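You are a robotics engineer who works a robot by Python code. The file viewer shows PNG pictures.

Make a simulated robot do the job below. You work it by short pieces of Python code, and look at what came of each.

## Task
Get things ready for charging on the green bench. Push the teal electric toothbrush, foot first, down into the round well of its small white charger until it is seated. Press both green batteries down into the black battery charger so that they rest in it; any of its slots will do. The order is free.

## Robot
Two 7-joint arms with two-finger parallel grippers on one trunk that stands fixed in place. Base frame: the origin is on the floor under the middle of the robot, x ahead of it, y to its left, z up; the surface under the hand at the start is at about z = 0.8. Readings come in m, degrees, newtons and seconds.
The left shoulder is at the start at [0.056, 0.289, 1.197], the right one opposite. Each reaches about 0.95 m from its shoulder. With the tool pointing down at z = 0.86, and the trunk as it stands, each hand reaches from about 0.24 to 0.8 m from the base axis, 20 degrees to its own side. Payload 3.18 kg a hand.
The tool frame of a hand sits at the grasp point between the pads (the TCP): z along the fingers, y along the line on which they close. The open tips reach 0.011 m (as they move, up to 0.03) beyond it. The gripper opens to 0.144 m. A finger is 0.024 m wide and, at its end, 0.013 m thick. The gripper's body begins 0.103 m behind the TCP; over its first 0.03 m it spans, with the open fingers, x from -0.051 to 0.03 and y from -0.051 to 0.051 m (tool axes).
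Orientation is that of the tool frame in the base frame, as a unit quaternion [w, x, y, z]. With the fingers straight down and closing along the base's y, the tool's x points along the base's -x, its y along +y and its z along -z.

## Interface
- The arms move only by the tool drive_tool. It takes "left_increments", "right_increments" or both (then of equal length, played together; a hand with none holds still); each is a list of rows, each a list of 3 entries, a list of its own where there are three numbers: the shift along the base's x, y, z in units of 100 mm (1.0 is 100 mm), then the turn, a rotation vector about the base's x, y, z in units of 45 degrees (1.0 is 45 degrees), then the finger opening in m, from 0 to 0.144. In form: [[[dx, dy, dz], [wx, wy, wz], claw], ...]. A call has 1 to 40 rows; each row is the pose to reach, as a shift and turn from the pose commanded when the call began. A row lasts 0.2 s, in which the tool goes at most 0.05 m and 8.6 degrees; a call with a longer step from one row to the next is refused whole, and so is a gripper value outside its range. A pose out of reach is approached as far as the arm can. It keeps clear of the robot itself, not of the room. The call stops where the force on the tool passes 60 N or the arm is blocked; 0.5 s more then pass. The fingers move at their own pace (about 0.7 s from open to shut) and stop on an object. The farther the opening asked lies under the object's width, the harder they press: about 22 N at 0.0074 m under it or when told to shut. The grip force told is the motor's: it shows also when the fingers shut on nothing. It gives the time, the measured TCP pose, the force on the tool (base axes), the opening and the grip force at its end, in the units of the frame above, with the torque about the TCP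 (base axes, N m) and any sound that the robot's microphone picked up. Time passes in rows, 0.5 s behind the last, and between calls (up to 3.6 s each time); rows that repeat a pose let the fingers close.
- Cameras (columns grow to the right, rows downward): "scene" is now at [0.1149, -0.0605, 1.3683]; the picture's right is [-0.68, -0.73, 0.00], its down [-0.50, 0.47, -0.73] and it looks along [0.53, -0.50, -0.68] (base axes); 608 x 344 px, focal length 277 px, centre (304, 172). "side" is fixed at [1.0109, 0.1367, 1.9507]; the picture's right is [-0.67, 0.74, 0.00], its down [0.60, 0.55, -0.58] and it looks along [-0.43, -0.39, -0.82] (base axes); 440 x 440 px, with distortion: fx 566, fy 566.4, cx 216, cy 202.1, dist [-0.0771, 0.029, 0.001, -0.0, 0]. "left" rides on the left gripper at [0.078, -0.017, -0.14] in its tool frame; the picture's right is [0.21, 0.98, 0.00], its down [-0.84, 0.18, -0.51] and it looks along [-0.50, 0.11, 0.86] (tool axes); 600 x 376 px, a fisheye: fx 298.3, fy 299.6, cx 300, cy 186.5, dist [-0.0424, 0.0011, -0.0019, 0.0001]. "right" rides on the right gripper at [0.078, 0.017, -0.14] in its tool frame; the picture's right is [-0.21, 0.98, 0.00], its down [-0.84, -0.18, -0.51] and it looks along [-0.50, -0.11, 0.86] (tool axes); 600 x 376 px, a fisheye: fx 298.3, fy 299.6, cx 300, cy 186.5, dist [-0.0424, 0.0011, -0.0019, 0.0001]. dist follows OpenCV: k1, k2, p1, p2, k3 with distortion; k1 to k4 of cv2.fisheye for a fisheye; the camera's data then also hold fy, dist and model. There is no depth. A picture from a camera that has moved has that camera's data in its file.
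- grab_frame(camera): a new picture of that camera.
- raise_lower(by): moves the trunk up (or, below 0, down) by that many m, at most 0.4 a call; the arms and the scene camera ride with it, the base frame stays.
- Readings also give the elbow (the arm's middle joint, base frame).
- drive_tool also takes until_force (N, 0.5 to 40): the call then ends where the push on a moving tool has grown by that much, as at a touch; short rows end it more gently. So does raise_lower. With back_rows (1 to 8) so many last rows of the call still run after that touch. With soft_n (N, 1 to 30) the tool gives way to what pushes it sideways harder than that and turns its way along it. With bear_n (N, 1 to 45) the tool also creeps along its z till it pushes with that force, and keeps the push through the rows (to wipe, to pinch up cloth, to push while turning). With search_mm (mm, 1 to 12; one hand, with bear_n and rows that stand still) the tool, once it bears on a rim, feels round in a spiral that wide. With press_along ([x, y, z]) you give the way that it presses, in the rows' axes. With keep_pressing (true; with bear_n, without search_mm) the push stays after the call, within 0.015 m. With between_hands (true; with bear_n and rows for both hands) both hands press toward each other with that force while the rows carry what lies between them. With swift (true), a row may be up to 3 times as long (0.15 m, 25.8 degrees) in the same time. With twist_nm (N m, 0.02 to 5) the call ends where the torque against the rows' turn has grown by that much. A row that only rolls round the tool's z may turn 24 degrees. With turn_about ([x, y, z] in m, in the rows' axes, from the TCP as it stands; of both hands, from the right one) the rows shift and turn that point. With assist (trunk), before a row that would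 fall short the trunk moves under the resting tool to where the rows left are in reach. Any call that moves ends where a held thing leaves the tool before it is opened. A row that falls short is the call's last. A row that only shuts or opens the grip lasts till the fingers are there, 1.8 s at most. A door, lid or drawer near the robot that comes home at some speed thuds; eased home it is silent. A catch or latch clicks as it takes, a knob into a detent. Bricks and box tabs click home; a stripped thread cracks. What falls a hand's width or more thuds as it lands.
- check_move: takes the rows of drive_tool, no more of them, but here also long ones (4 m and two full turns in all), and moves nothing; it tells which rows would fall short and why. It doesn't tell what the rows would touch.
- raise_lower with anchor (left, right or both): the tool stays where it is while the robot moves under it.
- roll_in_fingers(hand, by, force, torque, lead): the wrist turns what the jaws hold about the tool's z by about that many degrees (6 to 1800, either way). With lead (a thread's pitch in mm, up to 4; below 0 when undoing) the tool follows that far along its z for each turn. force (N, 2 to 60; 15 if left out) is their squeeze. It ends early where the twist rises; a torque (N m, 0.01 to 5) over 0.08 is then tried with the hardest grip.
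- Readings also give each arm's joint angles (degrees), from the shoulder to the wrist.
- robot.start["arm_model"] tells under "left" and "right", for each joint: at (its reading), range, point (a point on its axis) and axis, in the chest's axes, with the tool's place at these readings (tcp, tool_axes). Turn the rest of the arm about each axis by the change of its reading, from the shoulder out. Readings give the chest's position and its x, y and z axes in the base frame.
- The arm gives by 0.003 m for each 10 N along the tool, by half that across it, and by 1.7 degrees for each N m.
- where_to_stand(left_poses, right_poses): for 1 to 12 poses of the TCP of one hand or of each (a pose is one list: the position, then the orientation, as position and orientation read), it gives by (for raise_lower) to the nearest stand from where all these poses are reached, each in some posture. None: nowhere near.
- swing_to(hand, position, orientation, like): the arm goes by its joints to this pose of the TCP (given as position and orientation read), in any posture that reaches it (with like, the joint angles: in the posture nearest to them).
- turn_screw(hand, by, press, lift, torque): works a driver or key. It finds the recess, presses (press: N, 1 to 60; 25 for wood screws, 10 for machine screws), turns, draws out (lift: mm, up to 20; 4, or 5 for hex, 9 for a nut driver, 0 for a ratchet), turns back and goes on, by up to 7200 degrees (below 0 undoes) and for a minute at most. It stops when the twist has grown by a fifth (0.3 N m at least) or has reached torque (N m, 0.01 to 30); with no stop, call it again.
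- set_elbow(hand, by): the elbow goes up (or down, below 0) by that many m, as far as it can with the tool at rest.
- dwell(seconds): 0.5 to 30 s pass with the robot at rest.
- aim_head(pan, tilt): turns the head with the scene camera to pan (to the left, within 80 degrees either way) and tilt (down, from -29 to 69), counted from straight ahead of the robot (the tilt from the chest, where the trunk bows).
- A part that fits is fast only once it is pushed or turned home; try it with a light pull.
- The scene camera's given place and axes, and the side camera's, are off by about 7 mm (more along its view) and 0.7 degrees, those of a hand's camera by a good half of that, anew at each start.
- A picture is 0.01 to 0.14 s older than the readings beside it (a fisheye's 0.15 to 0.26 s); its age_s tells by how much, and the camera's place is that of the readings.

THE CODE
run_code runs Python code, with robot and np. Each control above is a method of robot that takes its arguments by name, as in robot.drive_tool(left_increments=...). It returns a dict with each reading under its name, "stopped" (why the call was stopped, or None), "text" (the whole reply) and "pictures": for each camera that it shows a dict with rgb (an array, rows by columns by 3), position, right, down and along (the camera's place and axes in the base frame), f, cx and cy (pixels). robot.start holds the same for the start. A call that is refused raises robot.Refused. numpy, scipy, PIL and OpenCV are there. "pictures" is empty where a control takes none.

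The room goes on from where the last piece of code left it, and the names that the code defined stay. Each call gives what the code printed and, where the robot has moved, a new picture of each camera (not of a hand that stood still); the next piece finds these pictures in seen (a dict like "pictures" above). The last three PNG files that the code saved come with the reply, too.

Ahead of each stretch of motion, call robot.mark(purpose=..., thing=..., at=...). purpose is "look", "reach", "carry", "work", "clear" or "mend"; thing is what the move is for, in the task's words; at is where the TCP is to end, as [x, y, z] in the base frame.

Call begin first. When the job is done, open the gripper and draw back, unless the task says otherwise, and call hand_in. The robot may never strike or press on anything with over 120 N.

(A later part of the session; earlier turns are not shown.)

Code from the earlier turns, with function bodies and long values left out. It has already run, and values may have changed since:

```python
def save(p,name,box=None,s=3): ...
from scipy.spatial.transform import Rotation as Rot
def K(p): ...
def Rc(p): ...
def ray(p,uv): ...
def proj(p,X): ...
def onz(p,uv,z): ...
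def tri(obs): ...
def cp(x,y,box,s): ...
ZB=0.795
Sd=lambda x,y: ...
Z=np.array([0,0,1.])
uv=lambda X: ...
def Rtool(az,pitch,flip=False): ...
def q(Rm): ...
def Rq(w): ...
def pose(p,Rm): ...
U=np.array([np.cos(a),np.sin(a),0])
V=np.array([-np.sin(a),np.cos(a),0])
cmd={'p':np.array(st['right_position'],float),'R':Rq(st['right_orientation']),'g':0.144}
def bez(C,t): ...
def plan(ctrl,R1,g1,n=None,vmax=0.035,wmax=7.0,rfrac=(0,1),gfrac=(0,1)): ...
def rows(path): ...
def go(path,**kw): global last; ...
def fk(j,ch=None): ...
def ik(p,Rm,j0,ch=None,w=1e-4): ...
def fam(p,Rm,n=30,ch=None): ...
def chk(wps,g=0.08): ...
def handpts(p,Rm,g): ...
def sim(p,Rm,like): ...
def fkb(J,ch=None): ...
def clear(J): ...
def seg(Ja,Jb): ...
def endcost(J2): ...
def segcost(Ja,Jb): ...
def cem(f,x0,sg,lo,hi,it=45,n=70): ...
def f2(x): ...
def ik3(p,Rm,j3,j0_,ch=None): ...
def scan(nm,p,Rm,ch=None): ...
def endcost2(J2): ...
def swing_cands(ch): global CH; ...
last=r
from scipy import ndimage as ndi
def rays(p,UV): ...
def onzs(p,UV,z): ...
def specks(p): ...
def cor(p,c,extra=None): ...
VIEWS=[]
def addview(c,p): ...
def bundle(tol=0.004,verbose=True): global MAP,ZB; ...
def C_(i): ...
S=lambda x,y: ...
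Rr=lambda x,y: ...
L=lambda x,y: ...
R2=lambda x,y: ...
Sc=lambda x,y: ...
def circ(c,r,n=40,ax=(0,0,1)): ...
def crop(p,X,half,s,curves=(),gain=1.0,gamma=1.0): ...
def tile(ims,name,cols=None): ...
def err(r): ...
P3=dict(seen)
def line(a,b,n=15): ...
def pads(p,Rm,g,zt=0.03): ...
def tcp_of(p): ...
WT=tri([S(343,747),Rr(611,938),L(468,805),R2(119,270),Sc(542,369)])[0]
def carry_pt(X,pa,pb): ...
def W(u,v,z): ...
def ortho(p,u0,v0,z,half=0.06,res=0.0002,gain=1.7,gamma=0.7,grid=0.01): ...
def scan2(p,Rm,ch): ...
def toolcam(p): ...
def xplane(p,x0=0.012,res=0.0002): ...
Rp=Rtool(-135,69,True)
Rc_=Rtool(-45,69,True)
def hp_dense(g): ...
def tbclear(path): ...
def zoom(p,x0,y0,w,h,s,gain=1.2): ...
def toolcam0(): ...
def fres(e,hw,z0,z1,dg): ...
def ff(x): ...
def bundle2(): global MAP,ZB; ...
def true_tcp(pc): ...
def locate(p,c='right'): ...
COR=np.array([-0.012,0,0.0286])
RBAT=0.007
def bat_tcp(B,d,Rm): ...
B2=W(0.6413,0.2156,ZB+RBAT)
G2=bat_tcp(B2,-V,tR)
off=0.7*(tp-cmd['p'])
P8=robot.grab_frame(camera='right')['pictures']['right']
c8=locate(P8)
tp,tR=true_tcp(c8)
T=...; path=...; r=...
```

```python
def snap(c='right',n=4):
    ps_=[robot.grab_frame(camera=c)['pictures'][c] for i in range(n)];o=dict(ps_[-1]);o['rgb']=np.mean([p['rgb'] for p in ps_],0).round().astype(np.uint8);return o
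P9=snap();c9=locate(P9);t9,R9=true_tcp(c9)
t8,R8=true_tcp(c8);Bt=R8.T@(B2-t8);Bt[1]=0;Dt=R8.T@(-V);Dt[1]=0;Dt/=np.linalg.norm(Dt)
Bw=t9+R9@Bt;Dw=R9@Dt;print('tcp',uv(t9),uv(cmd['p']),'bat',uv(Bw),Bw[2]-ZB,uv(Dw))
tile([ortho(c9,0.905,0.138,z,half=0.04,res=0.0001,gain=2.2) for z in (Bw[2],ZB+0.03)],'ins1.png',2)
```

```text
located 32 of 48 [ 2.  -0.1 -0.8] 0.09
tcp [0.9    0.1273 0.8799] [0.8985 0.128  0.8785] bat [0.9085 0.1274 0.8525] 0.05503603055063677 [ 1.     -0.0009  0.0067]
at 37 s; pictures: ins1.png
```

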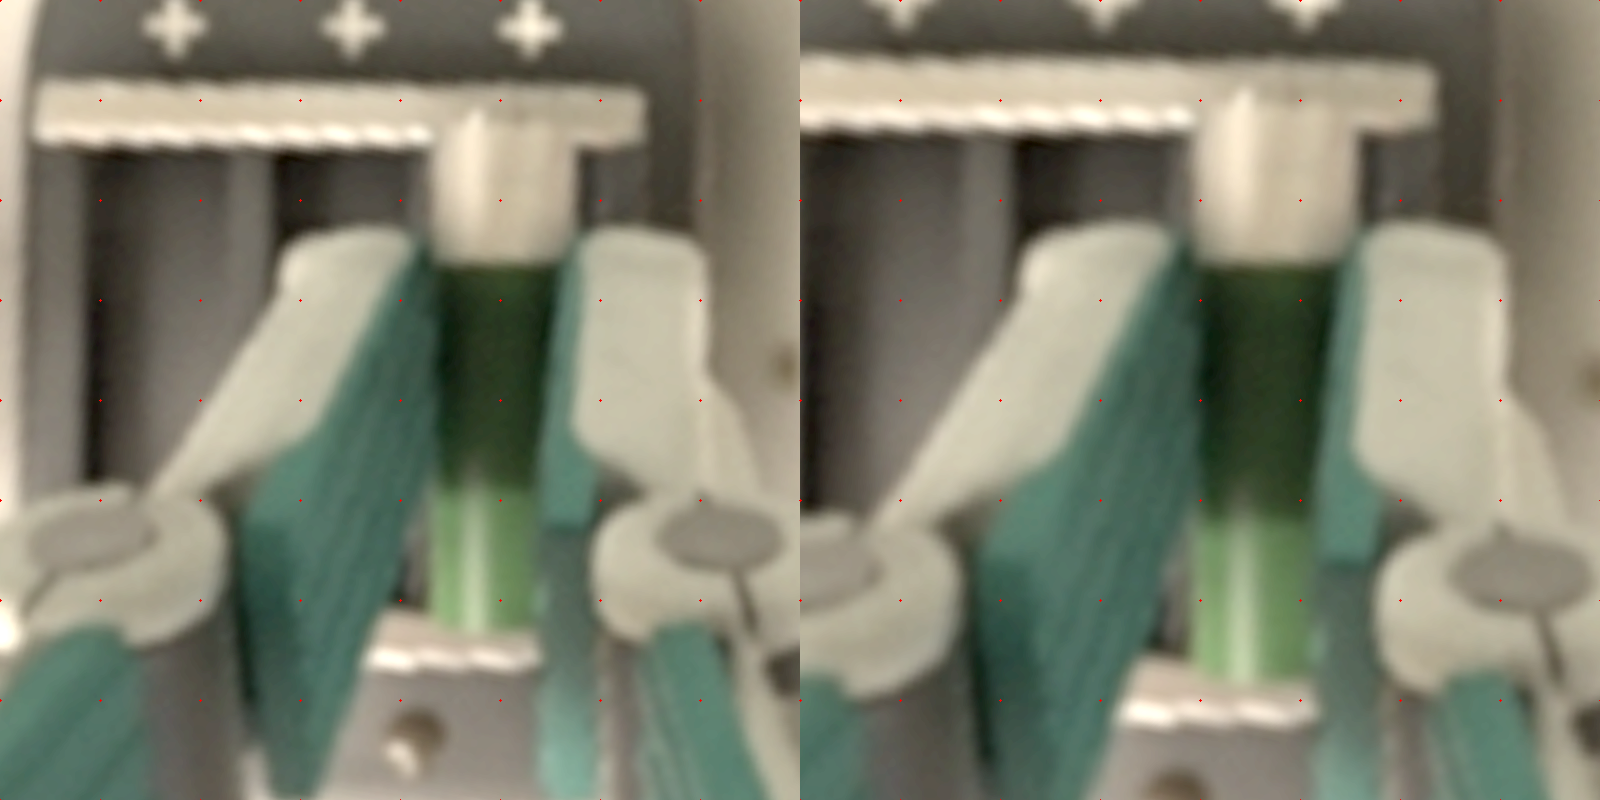

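```python
p0=cmd['p'].copy();sh=-0.002*U
robot.mark(purpose='work',thing='nearer green battery',at=(p0+sh-0.027*Z).tolist())
path=[(p0+sh*f_-d*Z,cmd['R'].copy(),0.004) for f_,d in [(0.6,0.004),(1,0.008),(1,0.011)]+[(1,d) for d in np.arange(0.013,0.0371,0.002)]]
r=go(path,until_force=10)
P10=snap();c10=locate(P10);t10,R10=true_tcp(c10);Bw=t10+R10@Bt;print('bat',uv(Bw),Bw[2]-ZB,'corner',(t10+R10@COR)[2]-ZB)
tile([ortho(c10,0.905,0.138,ZB+0.03,half=0.04,res=0.0001,gain=2.2),crop(cor(snap('side'),'side',VIEWS[0]['e']),Bw,33,12,(),2.2,0.7)],'ins2.png',2)
```

```text
t: 39.7
right_position: [0.7226, -0.5441, 0.8587]
right_orientation: [0.067, 0.91, -0.372, 0.172]
right_ft_force: [1.5, -0.4, 2.0]
right_torque: [0.01, 0.0, -0.01]
right_gripper_width: 0.0141
right_grasp_force: 22.0
right_joint angles: [49.0, 14.6, 8.7, 47.0, 144.9, 94.0, 0.3]
right_elbow: [0.3362, -0.3866, 1.0794]
right joints allow a turn about the tool's z of: [170.0, -180.0]
trunk travel left (down, up): [-0.366, 0.003]
chest position: [0.0307, 0.0013, 1.2873]
chest axes: [[1.0, 0.0, -0.0018], [0.0, 1.0, -0.0002], [0.0018, 0.0002, 1.0]]
stopped in row 13 (right hand): the force on the tool changed by as much as was asked; the commanded pose now lies on the row's line, as far along as the tool got
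located 35 of 55 [ 0.7 -2.6  0.9] 0.12
bat [0.9065 0.1271 0.8304] 0.03297052307658743 corner 0.029293778013644522
at 40 s; pictures: scene, right, side, ins2.png
```

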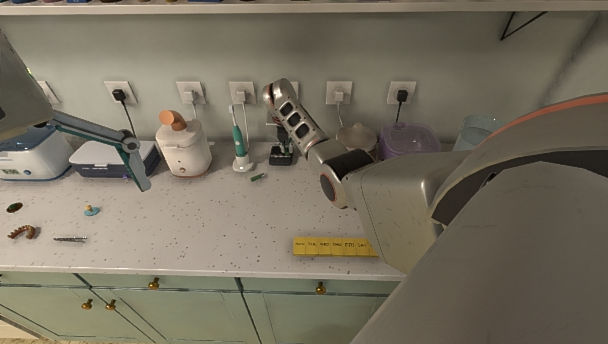

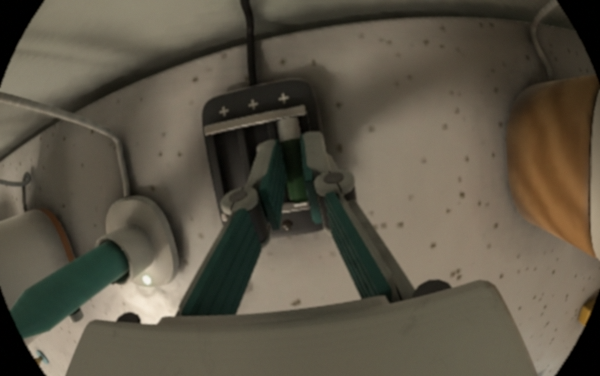

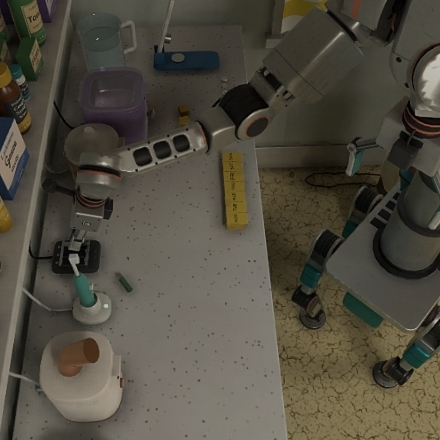

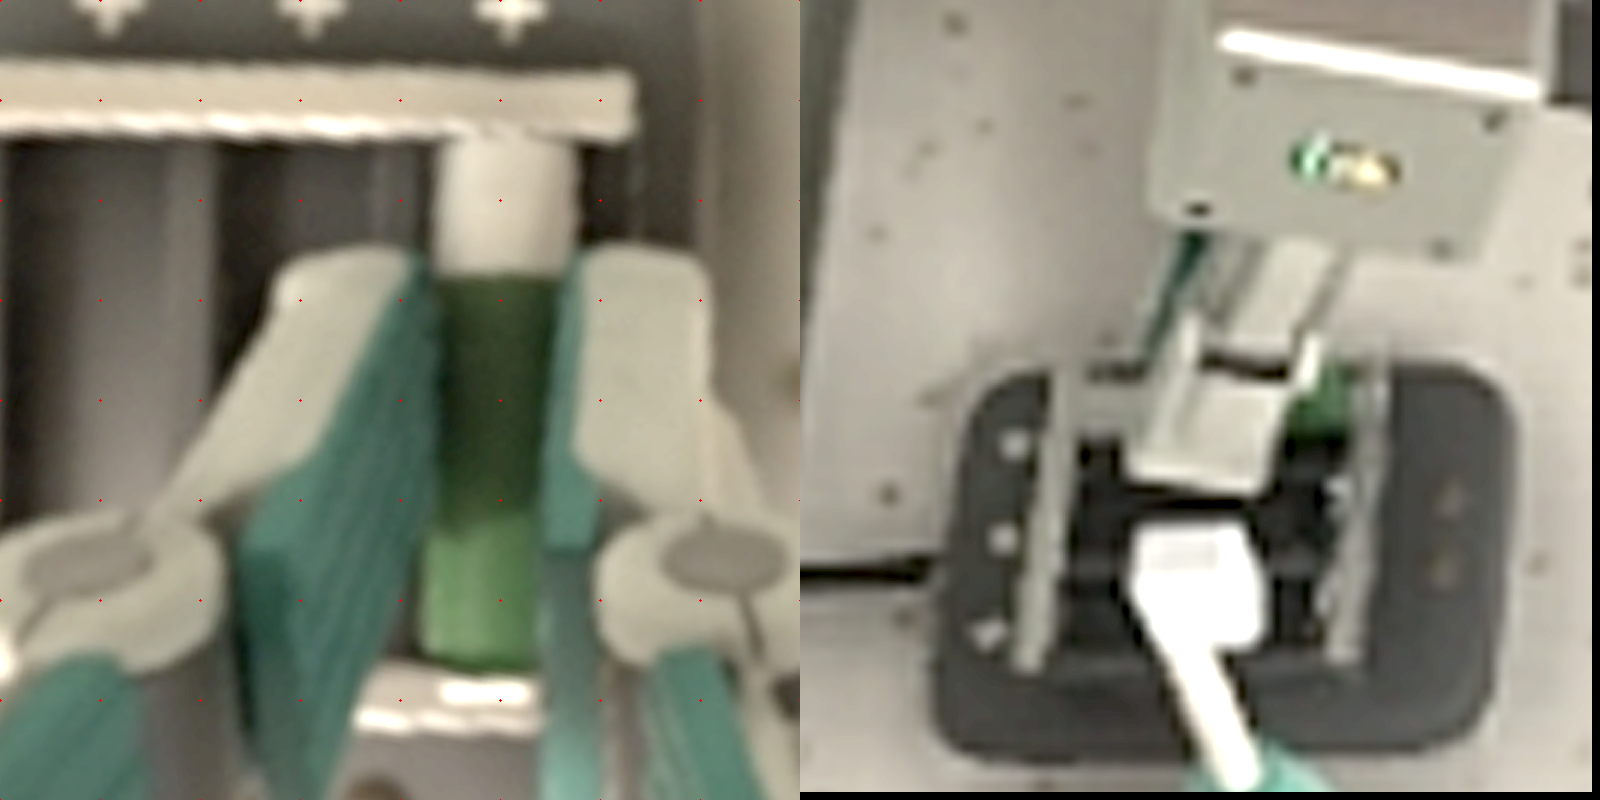

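```python
p0=cmd['p'].copy()
robot.mark(purpose='work',thing='nearer green battery',at=(p0+0.008*Z).tolist())
path=[(p0,cmd['R'].copy(),0.021)]+[(p0+d*Z+0.002*U*d/0.024,cmd['R'].copy(),0.021) for d in (0.005,0.013,0.02,0.024)]
r=go(path);err(r)
P11=snap();c11=locate(P11);t11,R11=true_tcp(c11);print('corner',uv(t11+R11@COR)-[0,0,ZB])
tile([ortho(c11,0.905,0.138,ZB+0.03,half=0.04,res=0.0001,gain=2.2),crop(cor(snap('side'),'side',VIEWS[0]['e']),Bw,33,12,(),2.2,0.7)],'ins3.png',2)
```

```text
t: 41.4
right_position: [0.7263, -0.5449, 0.8789]
right_orientation: [0.067, 0.91, -0.372, 0.172]
right_ft_force: [0.7, 0.6, -0.5]
right_torque: [0.01, 0.01, 0.03]
right_gripper_width: 0.0212
right_grasp_force: 0.0
right_joint angles: [50.1, 13.3, 12.0, 49.2, 140.3, 97.6, -3.4]
right_elbow: [0.3418, -0.3811, 1.0835]
right joints allow a turn about the tool's z of: [150.0, -180.0]
trunk travel left (down, up): [-0.366, 0.003]
chest position: [0.031, 0.0011, 1.2872]
chest axes: [[1.0, 0.0, -0.0021], [0.0, 1.0, 0.0], [0.0021, 0.0, 1.0]]
pos err mm [ 2.3  0.6 -3.8] rot err deg [0. 0. 0.]
located 29 of 46 [ 2.1 -1.9  1. ] 0.1
corner [0.8995 0.127  0.0506]
at 41 s; pictures: scene, right, side, ins3.png
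```

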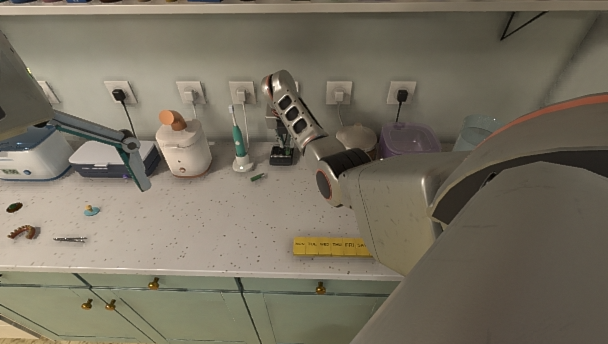

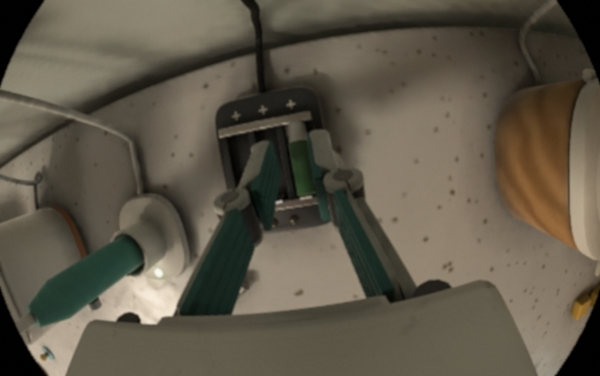

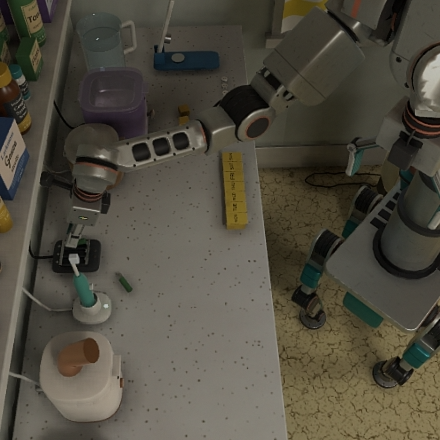

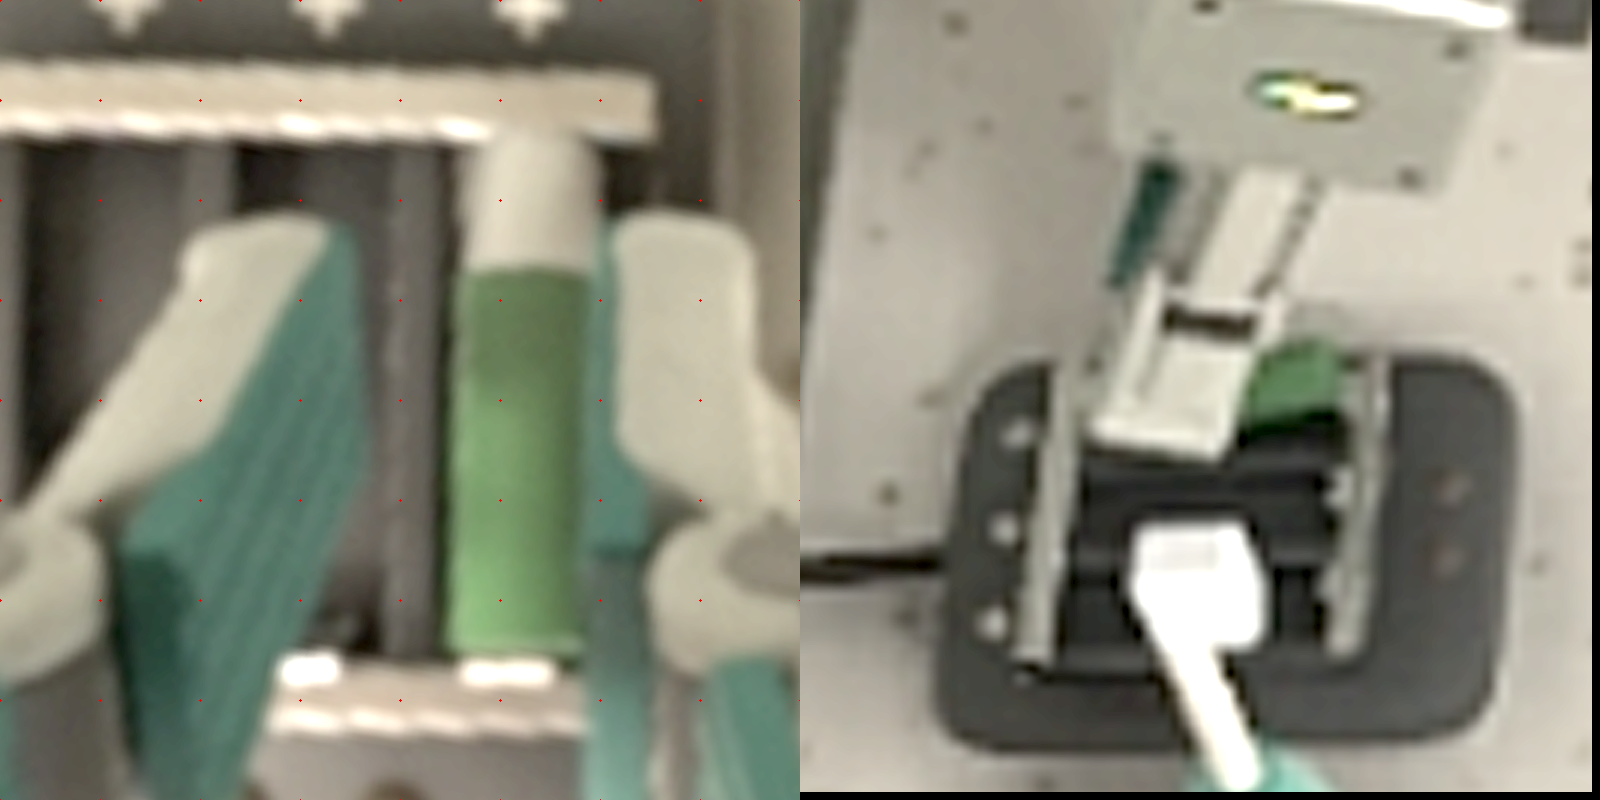

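```python
cmd.update(p=np.array(last['right_position']));p0=cmd['p'].copy();sh=-0.003*U-0.0015*V
path=[(p0,cmd['R'].copy(),0.002),(p0+sh*0.7-0.001*Z,cmd['R'].copy(),0.002)]+[(p0+sh-d*Z,cmd['R'].copy(),0.002) for d in np.arange(0.003,0.032,0.002)]
r=go(path,until_force=18)
P12=snap();c12=locate(P12);t12,R12=true_tcp(c12);print('corner',uv(t12+R12@[-.012,0,.027])-[0,0,ZB])
tile([ortho(c12,0.895,0.14,ZB+0.03,half=0.05,res=0.000125,gain=2.2),crop(cor(snap('side'),'side',VIEWS[0]['e']),Bw,33,12,(),2.2,0.7)],'ins4.png',2)
```

```text
t: 46.0
right_position: [0.7241, -0.5464, 0.8628]
right_orientation: [0.066, 0.909, -0.373, 0.173]
right_ft_force: [1.6, -0.2, 4.4]
right_torque: [0.04, -0.08, 0.04]
right_gripper_width: 0.0002
right_grasp_force: 15.3
right_joint angles: [49.6, 12.7, 13.6, 47.5, 140.5, 94.2, -2.2]
right_elbow: [0.3368, -0.3763, 1.0784]
right joints allow a turn about the tool's z of: [140.0, -180.0]
trunk travel left (down, up): [-0.366, 0.003]
chest position: [0.0305, 0.0016, 1.2871]
chest axes: [[1.0, 0.0, -0.0016], [0.0, 1.0, -0.0004], [0.0016, 0.0004, 1.0]]
stopped in row 17 (right hand): the force on the tool changed by as much as was asked; the commanded pose now lies on the row's line, as far along as the tool got
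located 34 of 53 [ 0.8 -2.   0.7] 0.09
corner [0.8982 0.1256 0.0356]
at 50 s; pictures: scene, right, side, ins4.png
```

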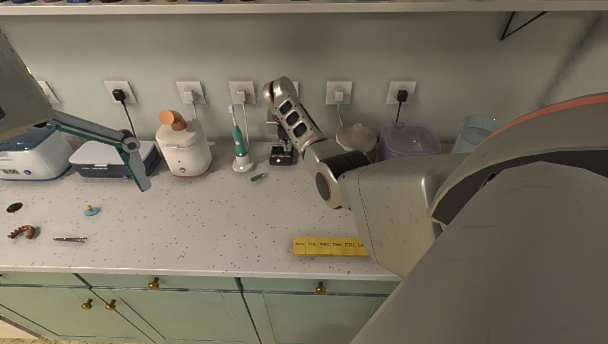

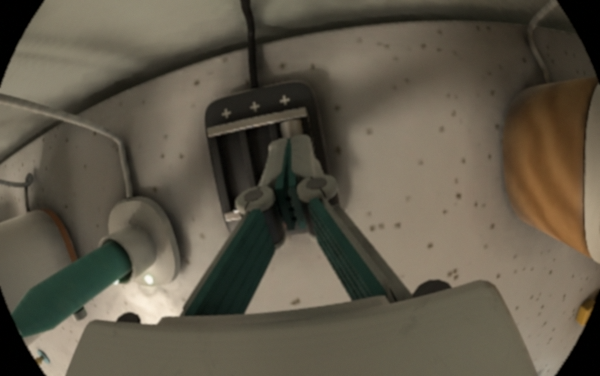

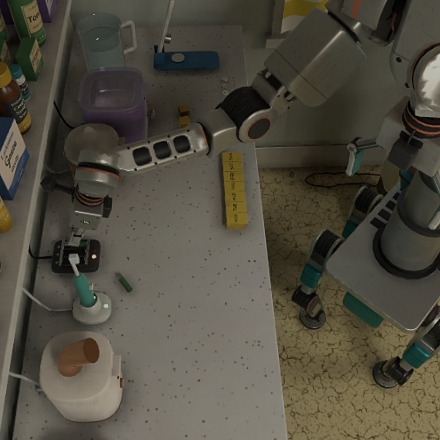

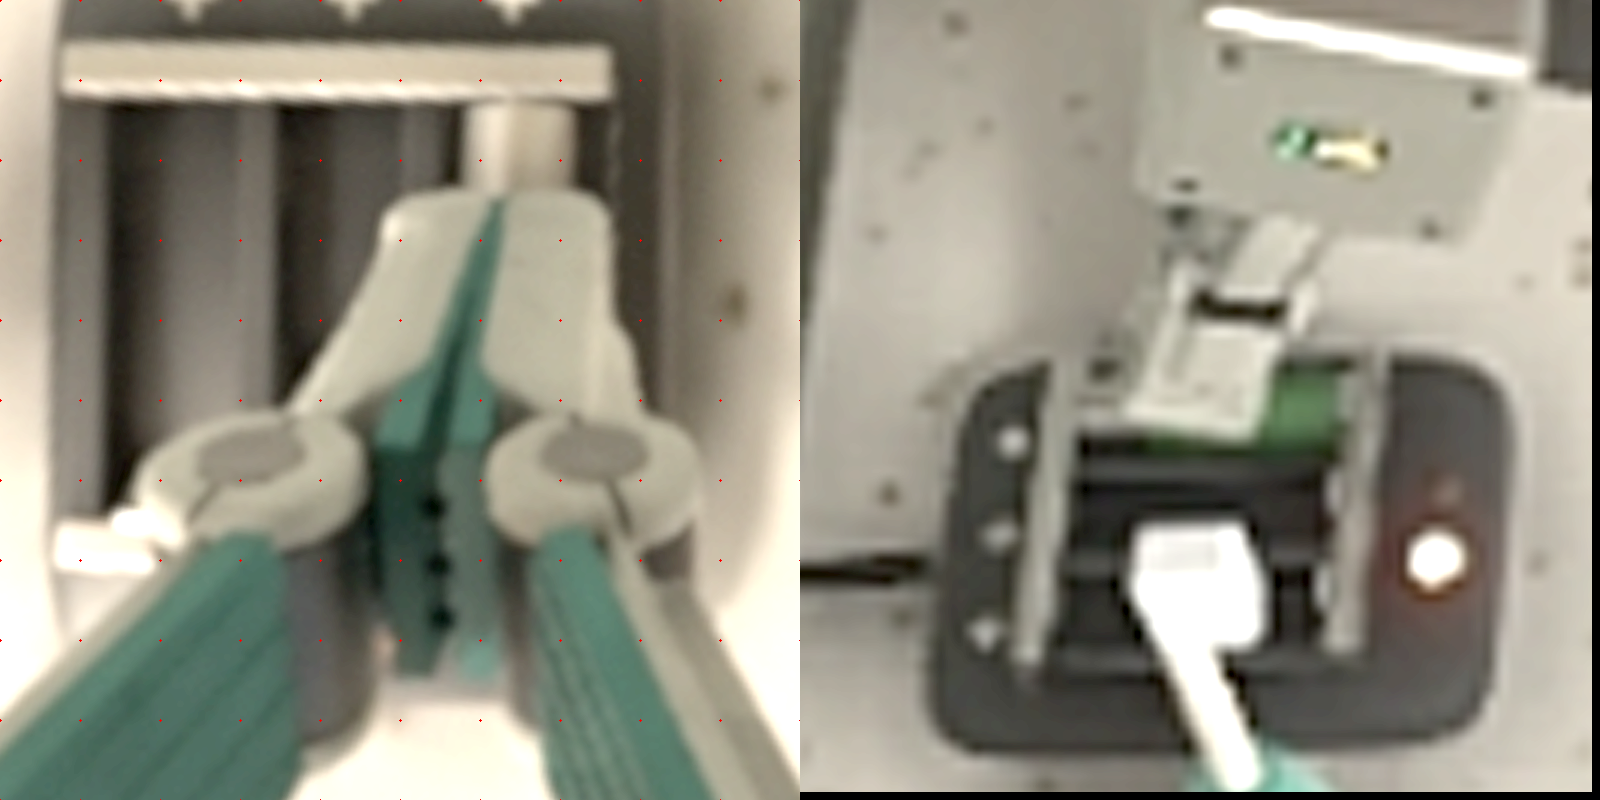

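```python
sd_=cor(snap('side'),'side',VIEWS[0]['e'])
def green_axis(pc,u0,v0,z):
    res=0.0002;half=0.04;im=ortho(pc,u0,v0,z,half=half,res=res,gain=1,gamma=1,grid=1).astype(float)
    g=(im[...,1]-0.5*(im[...,0]+im[...,2]))/(im.mean(2)+5);m=g>0.5*np.percentile(g,99)+0.5*np.median(g)
    lab,n=ndi.label(m);m=lab==1+np.argmax(ndi.sum(m,lab,range(1,n+1)));y,x=np.nonzero(m);Pq=np.c_[u0+half-(y+.5)*res,v0+half-(x+.5)*res]
    c=Pq.mean(0);w,vv=np.linalg.eigh(np.cov(Pq.T));d=vv[:,1]*np.sign(vv[0,1])
    for it in range(3):
        s=(Pq-c)@d;k=np.abs(s)<0.012;nrm=np.array([-d[1],d[0]]);a_=np.polyfit(s[k],((Pq-c)@nrm)[k],1);d=d+a_[0]*nrm;d/=np.linalg.norm(d)
    return c,d,np.degrees(np.arctan2(d[1],d[0]))-45
for pc in (C_(12),c8,sd_):print(green_axis(pc,0.79,0.22,ZB+RBAT))
print('ref b2',green_axis(C_(12),0.64,0.215,ZB+RBAT)[0],uv(B2))
c,d,az=green_axis(sd_,0.79,0.22,ZB+RBAT)
D1=d[0]*U+d[1]*V;B1=W(c[0],c[1],ZB+RBAT)+0.0071*D1
CH={'p':np.array(last['chest position']),'R':np.array(last['chest axes']).T}
for dz in (0,-0.06,-0.088,-0.12):
  ch={'p':CH['p']+dz*Z+[-dz*0.06,0,0],'R':CH['R']}
  for lean in (12,16,21):
    Ra=Rtool(az,90-lean,True);Rb=Rtool(-45,90-lean,True);Ga=bat_tcp(B1,D1,Ra);Gb=bat_tcp(W(.9065,.169,ZB+.028),U,Rb)
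    print(dz,lean,'pick',scan2(Ga,Ra,ch),tbclear([(Ga,Ra,.03)]),'slot',scan2(Gb,Rb,ch),tbclear([(Gb,Rb,.02)]))
```

```text
(array([0.7882, 0.224 ]), array([ 0.5707, -0.8211]), np.float64(-100.19798626087416))
(array([0.7884, 0.2241]), array([ 0.5686, -0.8226]), np.float64(-100.3476424341533))
(array([0.7877, 0.2244]), array([ 0.5754, -0.8179]), np.float64(-99.87053482684962))
ref b2 [0.6409 0.2224] [0.6413 0.2156 0.8045]
0 12 pick ([], None) [0.025] slot ([], None) [0.047]
0 16 pick ([], None) [0.026] slot ([], None) [0.047]
0 21 pick ([], None) [0.026] slot ([(0, 151, 84), (15, 138, 83), (30, 125, 81), (45, 112, 78)], 30) [0.047]
-0.06 12 pick ([(-30, 162, 115), (-15, 146, 117), (0, 131, 117), (15, 117, 115), (30, 103, 111), (45, 91, 107)], 32) [0.025] slot ([], None) [0.047]
-0.06 16 pick ([(-30, 157, 115), (-15, 142, 116), (0, 127, 115), (15, 113, 113), (30, 100, 110), (45, 87, 105)], 30) [0.026] slot ([(-15, 163, 96), (0, 149, 97), (15, 135, 96), (30, 121, 94), (45, 108, 90)], 30) [0.047]
-0.06 21 pick ([(-30, 152, 114), (-15, 137, 114), (0, 122, 113), (15, 108, 111), (30, 95, 107), (45, 82, 103)], 25) [0.026] slot ([(-15, 160, 99), (0, 146, 99), (15, 132, 98), (30, 120, 94), (45, 108, 89)], 43) [0.047]
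-0.088 12 pick ([(-30, 158, 123), (-15, 142, 125), (0, 126, 124), (15, 112, 122), (30, 99, 117), (45, 87, 112)], 38) [0.025] slot ([(0, 149, 96), (15, 135, 96), (30, 121, 94), (45, 107, 92)], 18) [0.047]
-0.088 16 pick ([(-30, 153, 123), (-15, 137, 124), (0, 122, 123), (15, 108, 120), (30, 96, 116)], 36) [0.026] slot ([(-15, 161, 103), (0, 146, 103), (15, 132, 102), (30, 118, 100), (45, 106, 96)], 35) [0.047]
-0.088 21 pick ([(-30, 148, 123), (-15, 132, 123), (0, 117, 122), (15, 104, 118), (30, 91, 114)], 33) [0.026] slot ([(-15, 158, 104), (0, 143, 105), (15, 130, 103), (30, 117, 99), (45, 105, 94)], 47) [0.047]
-0.12 12 pick ([(-30, 155, 130), (-15, 137, 133), (0, 121, 132), (15, 107, 129), (30, 94, 124)], 42) [0.025] slot ([(-15, 160, 105), (0, 145, 106), (15, 131, 105), (30, 117, 103), (45, 103, 100)], 26) [0.047]
-0.12 16 pick ([(-30, 149, 131), (-15, 132, 133), (0, 117, 132), (15, 103, 128), (30, 91, 122)], 41) [0.026] slot ([(-15, 158, 109), (0, 143, 110), (15, 128, 109), (30, 115, 106), (45, 102, 101)], 40) [0.047]
-0.12 21 pick ([(-45, 160, 129), (-30, 143, 131), (-15, 127, 132), (0, 112, 130), (15, 99, 126), (30, 87, 120)], 38) [0.026] slot ([(-15, 155, 110), (0, 140, 111), (15, 126, 109), (30, 114, 105), (45, 102, 98)], 50) [0.047]
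at 54 s; pictures: none, as the robot has not moved
```

```python
def hp_dense(g):
    a=[[x,sg*(g/2+y),z] for x in(-.012,.012) for sg in(-1,1) for y,z in((0,.029),(.013,.029),(0,0),(.015,0),(0,-.03),(.024,-.03),(.028,-.07))]
    a+=[[x,y,z] for x in np.linspace(-.051,.03,9) for y in np.linspace(-.053,.053,9) for z in(-.103,-.15,-.2)]+[[x,y,z] for x in(.055,.11) for y in(-.012,.045) for z in(-.125,-.175)]+[[-.09,y,z] for y in(-.025,.025) for z in(-.12,-.19)]
    a+=[[.06*np.cos(t),.06*np.sin(t),z] for t in np.linspace(0,6.28,12) for z in(-.23,-.28)]
    return np.array(a)
print('neck now',uv(tri([(c12,(15,321)),(sd_,(79.5,277))])[0]),uv(WT))
az=-100.1;D1=Rtool(az,0)[:,2];B1=W(0.7881,0.2242,ZB+RBAT)+0.0068*D1
Rp1=Rtool(az,70,True);G1=bat_tcp(B1,D1,Rp1)
H1=G1+0.035*Z;T=H1+0.08*Z
path=plan([cmd['p']+0.06*Z,T-0.05*V,T],Rp1,0.034,vmax=0.03,rfrac=(0.12,0.95),gfrac=(0.12,0.8))
t=robot.check_move(right_increments=rows(path))['text'];print(len(path),tbclear(path),tbclear([(H1,Rp1,.034),(G1,Rp1,.03)]),t)
if 'every row' in t and min(tbclear(path))>0.02:
    robot.mark(purpose='reach',thing='other green battery',at=G1.tolist())
    r=go(path);err(r)
```

```text
neck now [0.8591 0.2852 0.9588] [0.8591 0.2816 0.8468]
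14 [0.089, 0.088, 0.085, 0.078, 0.069, 0.061, 0.053, 0.047, 0.042, 0.037, 0.034, 0.031, 0.028, 0.027] [0.023, 0.023] every row is in reach
t: 59.7
right_position: [0.7156, -0.3955, 0.9435]
right_orientation: [-0.134, -0.633, 0.754, -0.109]
right_ft_force: [-0.1, 0.9, -0.1]
right_torque: [0.0, 0.02, 0.02]
right_gripper_width: 0.0329
right_grasp_force: 0.0
right_joint angles: [65.8, 0.4, 6.1, 32.2, 111.3, 124.0, 50.0]
right_elbow: [0.3934, -0.2934, 1.1632]
right joints allow a turn about the tool's z of: [120.0, -230.0]
trunk travel left (down, up): [-0.366, 0.003]
chest position: [0.0294, -0.0003, 1.2872]
chest axes: [[1.0, 0.0, -0.0023], [0.0, 1.0, 0.0], [0.0023, 0.0, 1.0]]
pos err mm [-0.3  2.5 -2.9] rot err deg [0.15 0.28 0.08]
at 60 s; pictures: scene, right, side
```

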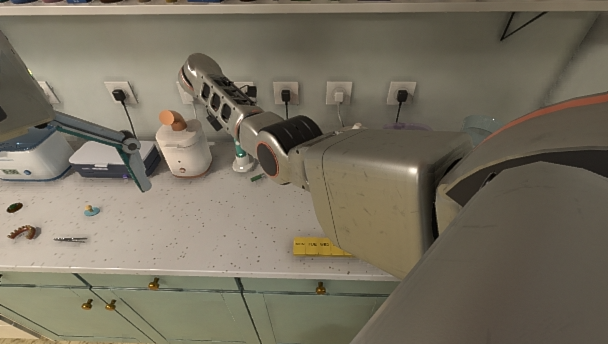

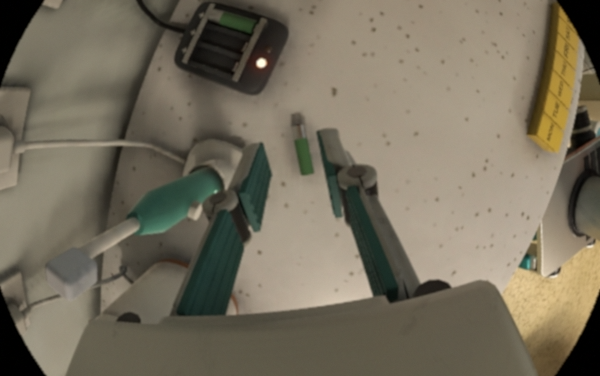

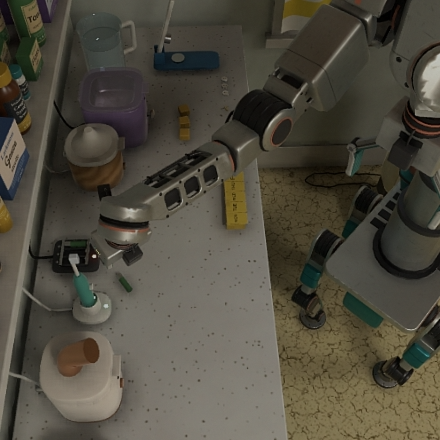

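```python
P13=snap();c13=locate(P13);t13,R13=true_tcp(c13);sd_=cor(snap('side'),'side',VIEWS[0]['e'])
hd,e_=tri([(c13,(66,273)),(sd_,(74,257))]);print('head',uv(hd),e_,'tool coords',R13.T@(hd-t13))
X=onz(c13,(93,283),hd[2]-0.01);print('nearest corner of head',R13.T@(X-t13))
if abs((R13.T@(X-t13))[1])>0.066:
    r=robot.raise_lower(by=-0.08);last=r;print(r['text'])
    cmd.update(p=np.array(r['right_position']),R=Rq(r['right_orientation']))
    P14=snap();c14=locate(P14);t14,R14=true_tcp(c14);print(uv(t14),uv(G1),np.degrees(Rot.from_matrix(R14@Rp1.T).as_rotvec()))
    print(green_axis(c13,0.79,0.22,ZB+RBAT))
    tile([ortho(pc,0.79,0.22,ZB+RBAT,half=0.04,res=0.000125,gain=1.4,gamma=0.9) for pc in (c13,c14)]+[ortho(pc,0.905,0.15,ZB+0.03,half=0.05,res=0.000167) for pc in (c13,c14)],'bat5.png',2)
```

```text
located 65 of 75 [ 0.7 -1.1  0.8] 0.07
head [0.8544 0.2788 1.0289] [array([0.4, 0.3]), array([-0.1, -0. ])] tool coords [ 0.0219 -0.0862 -0.0834]
nearest corner of head [ 0.0101 -0.0828 -0.077 ]
t: 61.4
left_position: [0.4193, -0.0049, 1.1431]
left_orientation: [0.0, -0.001, 1.0, -0.001]
left_ft_force: [0.9, 0.1, -0.2]
left_torque: [0.03, 0.01, 0.02]
left_gripper_width: 0.1436
left_grasp_force: 0.1
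left_joint angles: [123.4, 11.1, -95.5, 98.6, -91.6, 104.7, -127.7]
left_elbow: [0.3649, 0.3264, 1.3955]
right_position: [0.7139, -0.3965, 0.8651]
right_orientation: [-0.134, -0.633, 0.755, -0.108]
right_ft_force: [-0.2, 0.1, 1.1]
right_torque: [-0.01, -0.01, -0.01]
right_gripper_width: 0.0329
right_grasp_force: 0.0
right_joint angles: [65.1, 0.8, 4.1, 36.0, 111.2, 127.6, 47.6]
right_elbow: [0.3898, -0.2948, 1.0743]
trunk travel left (down, up): [-0.286, 0.083]
chest position: [0.0341, 0.0001, 1.2069]
chest axes: [[0.9998, 0.0, -0.0216], [0.0, 1.0, -0.0001], [0.0216, 0.0001, 0.9998]]
head pan, tilt: [-43.1, 43.1]
located 55 of 71 [-0.3  0.5  1.1] 0.07
[0.7865 0.2253 0.865 ] [0.7877 0.2248 0.8314] [ 0.3058  0.4672 -0.0701]
(array([0.7872, 0.225 ]), array([ 0.5747, -0.8183]), np.float64(-99.91900452448098))
at 61 s; pictures: scene, right, left, side, bat5.png
```

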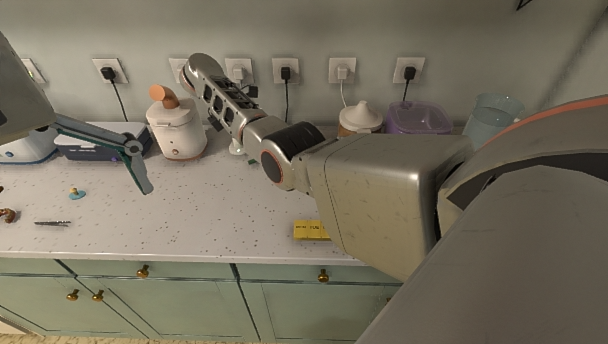

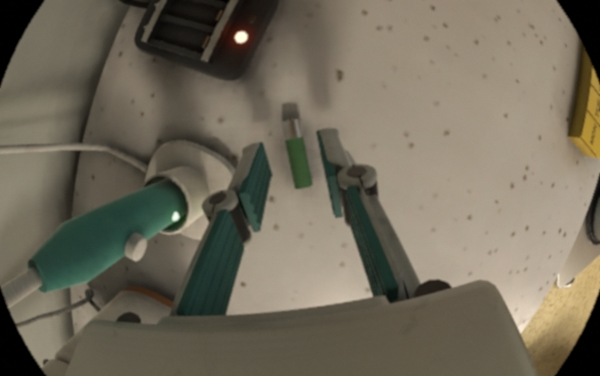

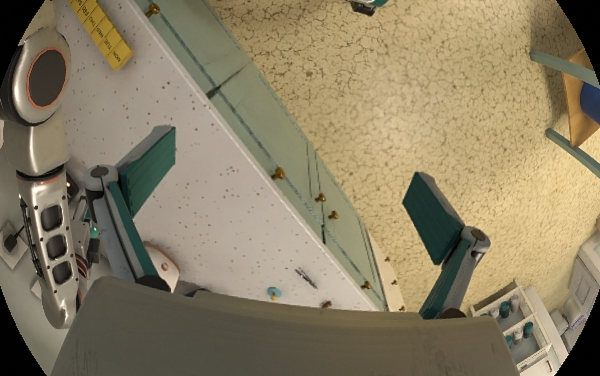

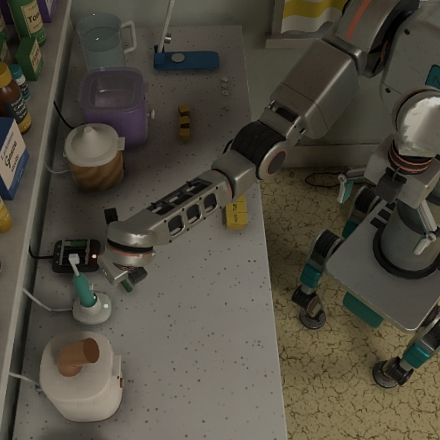

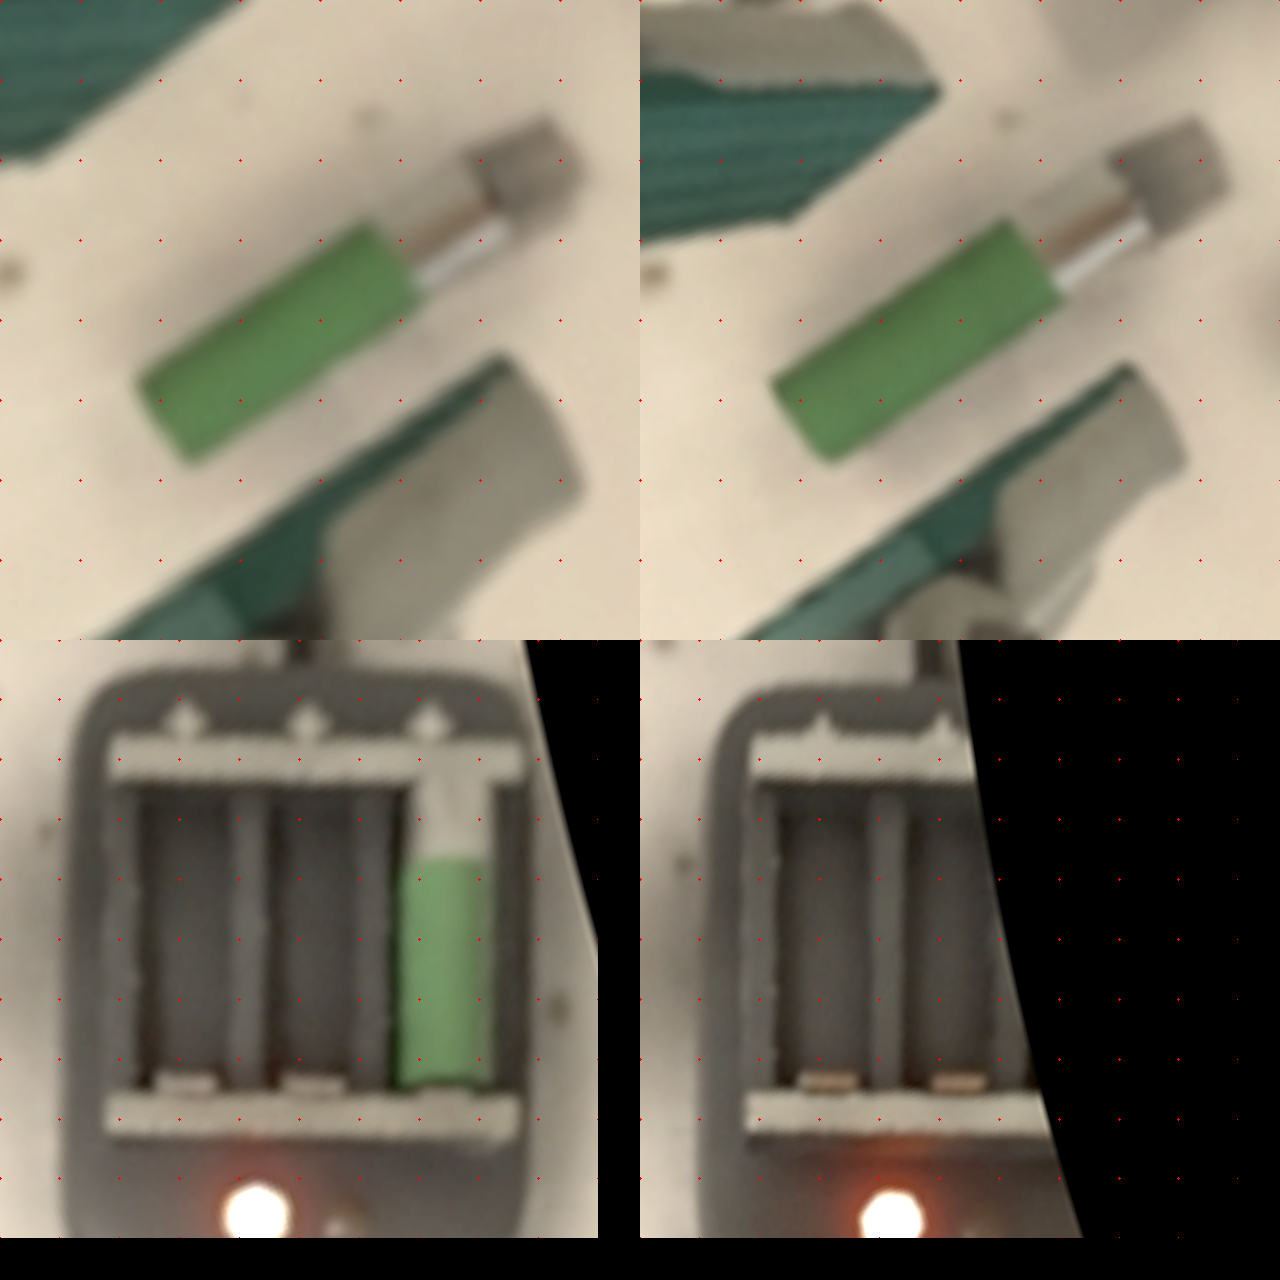

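```python
B1=W(0.7874,0.2252,ZB+RBAT)+0.0068*D1;G1=bat_tcp(B1,D1,R14)
T=G1-0.7*(t14-cmd['p'])+0.001*Z
path=plan([T+0.012*Z,T],cmd['R'],0.026,vmax=0.007)
r=go(path,until_force=5);err(r)
P15=snap();c15=locate(P15);t15,R15=true_tcp(c15)
print('tcp-target mm',uv(t15-G1)*1e3,'corner over bench',(t15+R15@COR)[2]-ZB,'bat in tool',R15.T@(B1-t15),Bt)
```

```text
t: 63.6
right_position: [0.7166, -0.3962, 0.8312]
right_orientation: [-0.134, -0.633, 0.755, -0.108]
right_ft_force: [-1.5, 0.2, 3.3]
right_torque: [0.01, -0.05, 0.04]
right_gripper_width: 0.0255
right_grasp_force: 0.0
right_joint angles: [65.9, 0.3, 7.1, 29.0, 114.2, 118.0, 54.9]
right_elbow: [0.3967, -0.298, 1.0774]
right joints allow a turn about the tool's z of: [110.0, -230.0]
trunk travel left (down, up): [-0.286, 0.083]
chest position: [0.034, 0.0001, 1.2069]
chest axes: [[0.9998, 0.0, -0.0215], [0.0, 1.0, -0.0001], [0.0215, 0.0001, 0.9998]]
pos err mm [ 1.3  0.6 -1.3] rot err deg [0. 0. 0.]
located 44 of 58 [-1.4 -0.1  1.1] 0.09
tcp-target mm [0.8034 0.2763 0.5763] corner over bench 0.0035748319233060988 bat in tool [-0.0026  0.0007  0.0284] [-0.0019  0.      0.0286]
at 64 s; pictures: scene, right, side
```

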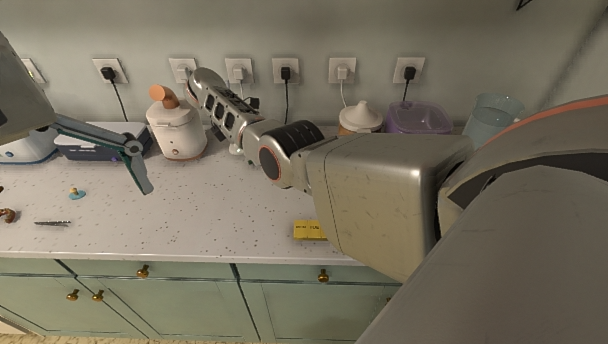

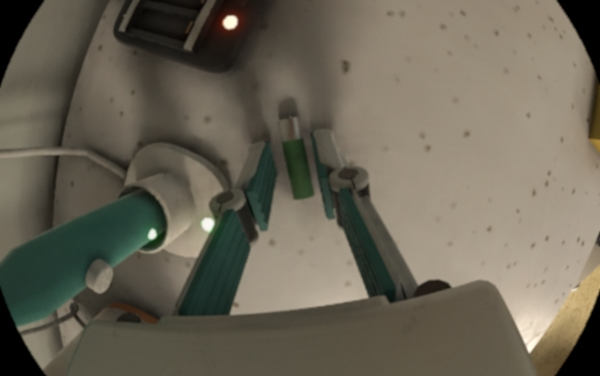

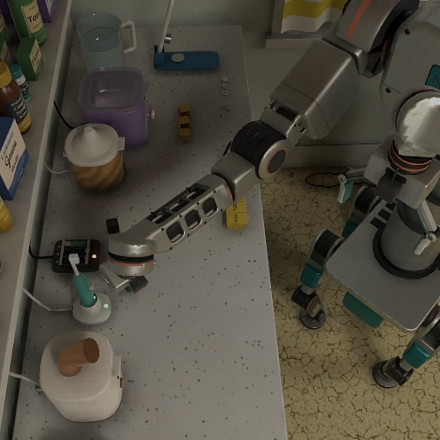

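```python
Bt=R15.T@(B1-t15);Bt[1]=0;Dt=R15.T@D1;Dt[1]=0;Dt/=np.linalg.norm(Dt)
Rc1=Rtool(-45.6,70,True);S1=W(0.9050,0.1687,ZB+0.054);T=S1-Rc1@Bt
def mk(): return plan([cmd['p']+0.05*Z-0.012*V,T+0.022*Z-0.065*U,T],Rc1,0.004,vmax=0.022,rfrac=(0.1,0.9))
path=mk();t=robot.check_move(right_increments=rows(path))['text'];print(len(path),tbclear(path),t)
print([np.round(uv(p+Rm@(Bt+0.025*Dt))-[0,0,ZB+.007],3).tolist() for p,Rm,g in path])
if 'every row' in t and min(tbclear(path))>0.018:
    r=go([(cmd['p'].copy(),cmd['R'].copy(),0.004)])
    if 0.011<r['right_gripper_width']<0.016:
        robot.mark(purpose='carry',thing='other green battery',at=(T-0.021*Z).tolist())
        r=go(mk());err(r)
        P16=snap();c16=locate(P16);t16,R16=true_tcp(c16);Bw=t16+R16@Bt;print('bat',uv(Bw),Bw[2]-ZB,uv(R16@Dt))
        tile([ortho(c16,0.905,0.158,z,half=0.04,res=0.0001,gain=2.0) for z in (Bw[2],ZB+0.03)],'ins5.png',2)
```

```text
14 [0.024, 0.025, 0.026, 0.027, 0.027, 0.029, 0.03, 0.033, 0.036, 0.039, 0.042, 0.044, 0.044, 0.044] every row is in reach
[[0.805, 0.197, 0.005], [0.806, 0.195, 0.013], [0.809, 0.192, 0.022], [0.816, 0.188, 0.031], [0.826, 0.183, 0.04], [0.838, 0.178, 0.048], [0.852, 0.174, 0.053], [0.867, 0.17, 0.056], [0.882, 0.168, 0.056], [0.896, 0.168, 0.055], [0.908, 0.168, 0.053], [0.918, 0.169, 0.051], [0.925, 0.169, 0.049], [0.93, 0.168, 0.047]]
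t: 64.1
right_position: [0.7161, -0.3954, 0.8306]
right_orientation: [-0.134, -0.633, 0.755, -0.108]
right_ft_force: [0.9, -0.2, 1.7]
right_mean force: [-0.29, 0.33, 2.15]
right_torque: [0.03, -0.01, -0.01]
right_gripper_width: 0.0136
right_grasp_force: 21.9
right_joint angles: [65.8, 0.3, 7.1, 29.1, 114.2, 118.0, 55.0]
right_elbow: [0.3947, -0.2932, 1.0803]
right joints allow a turn about the tool's z of: [110.0, -230.0]
trunk travel left (down, up): [-0.286, 0.083]
chest position: [0.0342, -0.0, 1.2068]
chest axes: [[0.9998, 0.0, -0.0218], [0.0, 1.0, 0.0], [0.0218, 0.0, 0.9998]]
t: 67.5
right_position: [0.7548, -0.5146, 0.8776]
right_orientation: [0.069, 0.908, -0.383, 0.159]
right_ft_force: [1.0, -0.1, 0.4]
right_torque: [0.01, 0.0, 0.01]
right_gripper_width: 0.0136
right_grasp_force: 21.9
right_joint angles: [60.4, 11.0, 10.7, 46.7, 131.9, 108.0, -6.1]
right_elbow: [0.3751, -0.3641, 1.0478]
right joints allow a turn about the tool's z of: [180.0, -180.0]
trunk travel left (down, up): [-0.286, 0.083]
chest position: [0.0347, 0.0003, 1.2063]
chest axes: [[0.9997, 0.0, -0.0227], [0.0, 1.0, 0.0], [0.0227, 0.0, 0.9997]]
pos err mm [ 0.6  0.9 -1.4] rot err deg [-0.1   0.18 -0.18]
located 37 of 54 [ 1.5 -1.4  1.1] 0.09
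bat [0.9051 0.1681 0.8498] 0.05229104046863986 [ 0.9999 -0.0158 -0.0016]
at 67 s; pictures: scene, right, side, ins5.png
```

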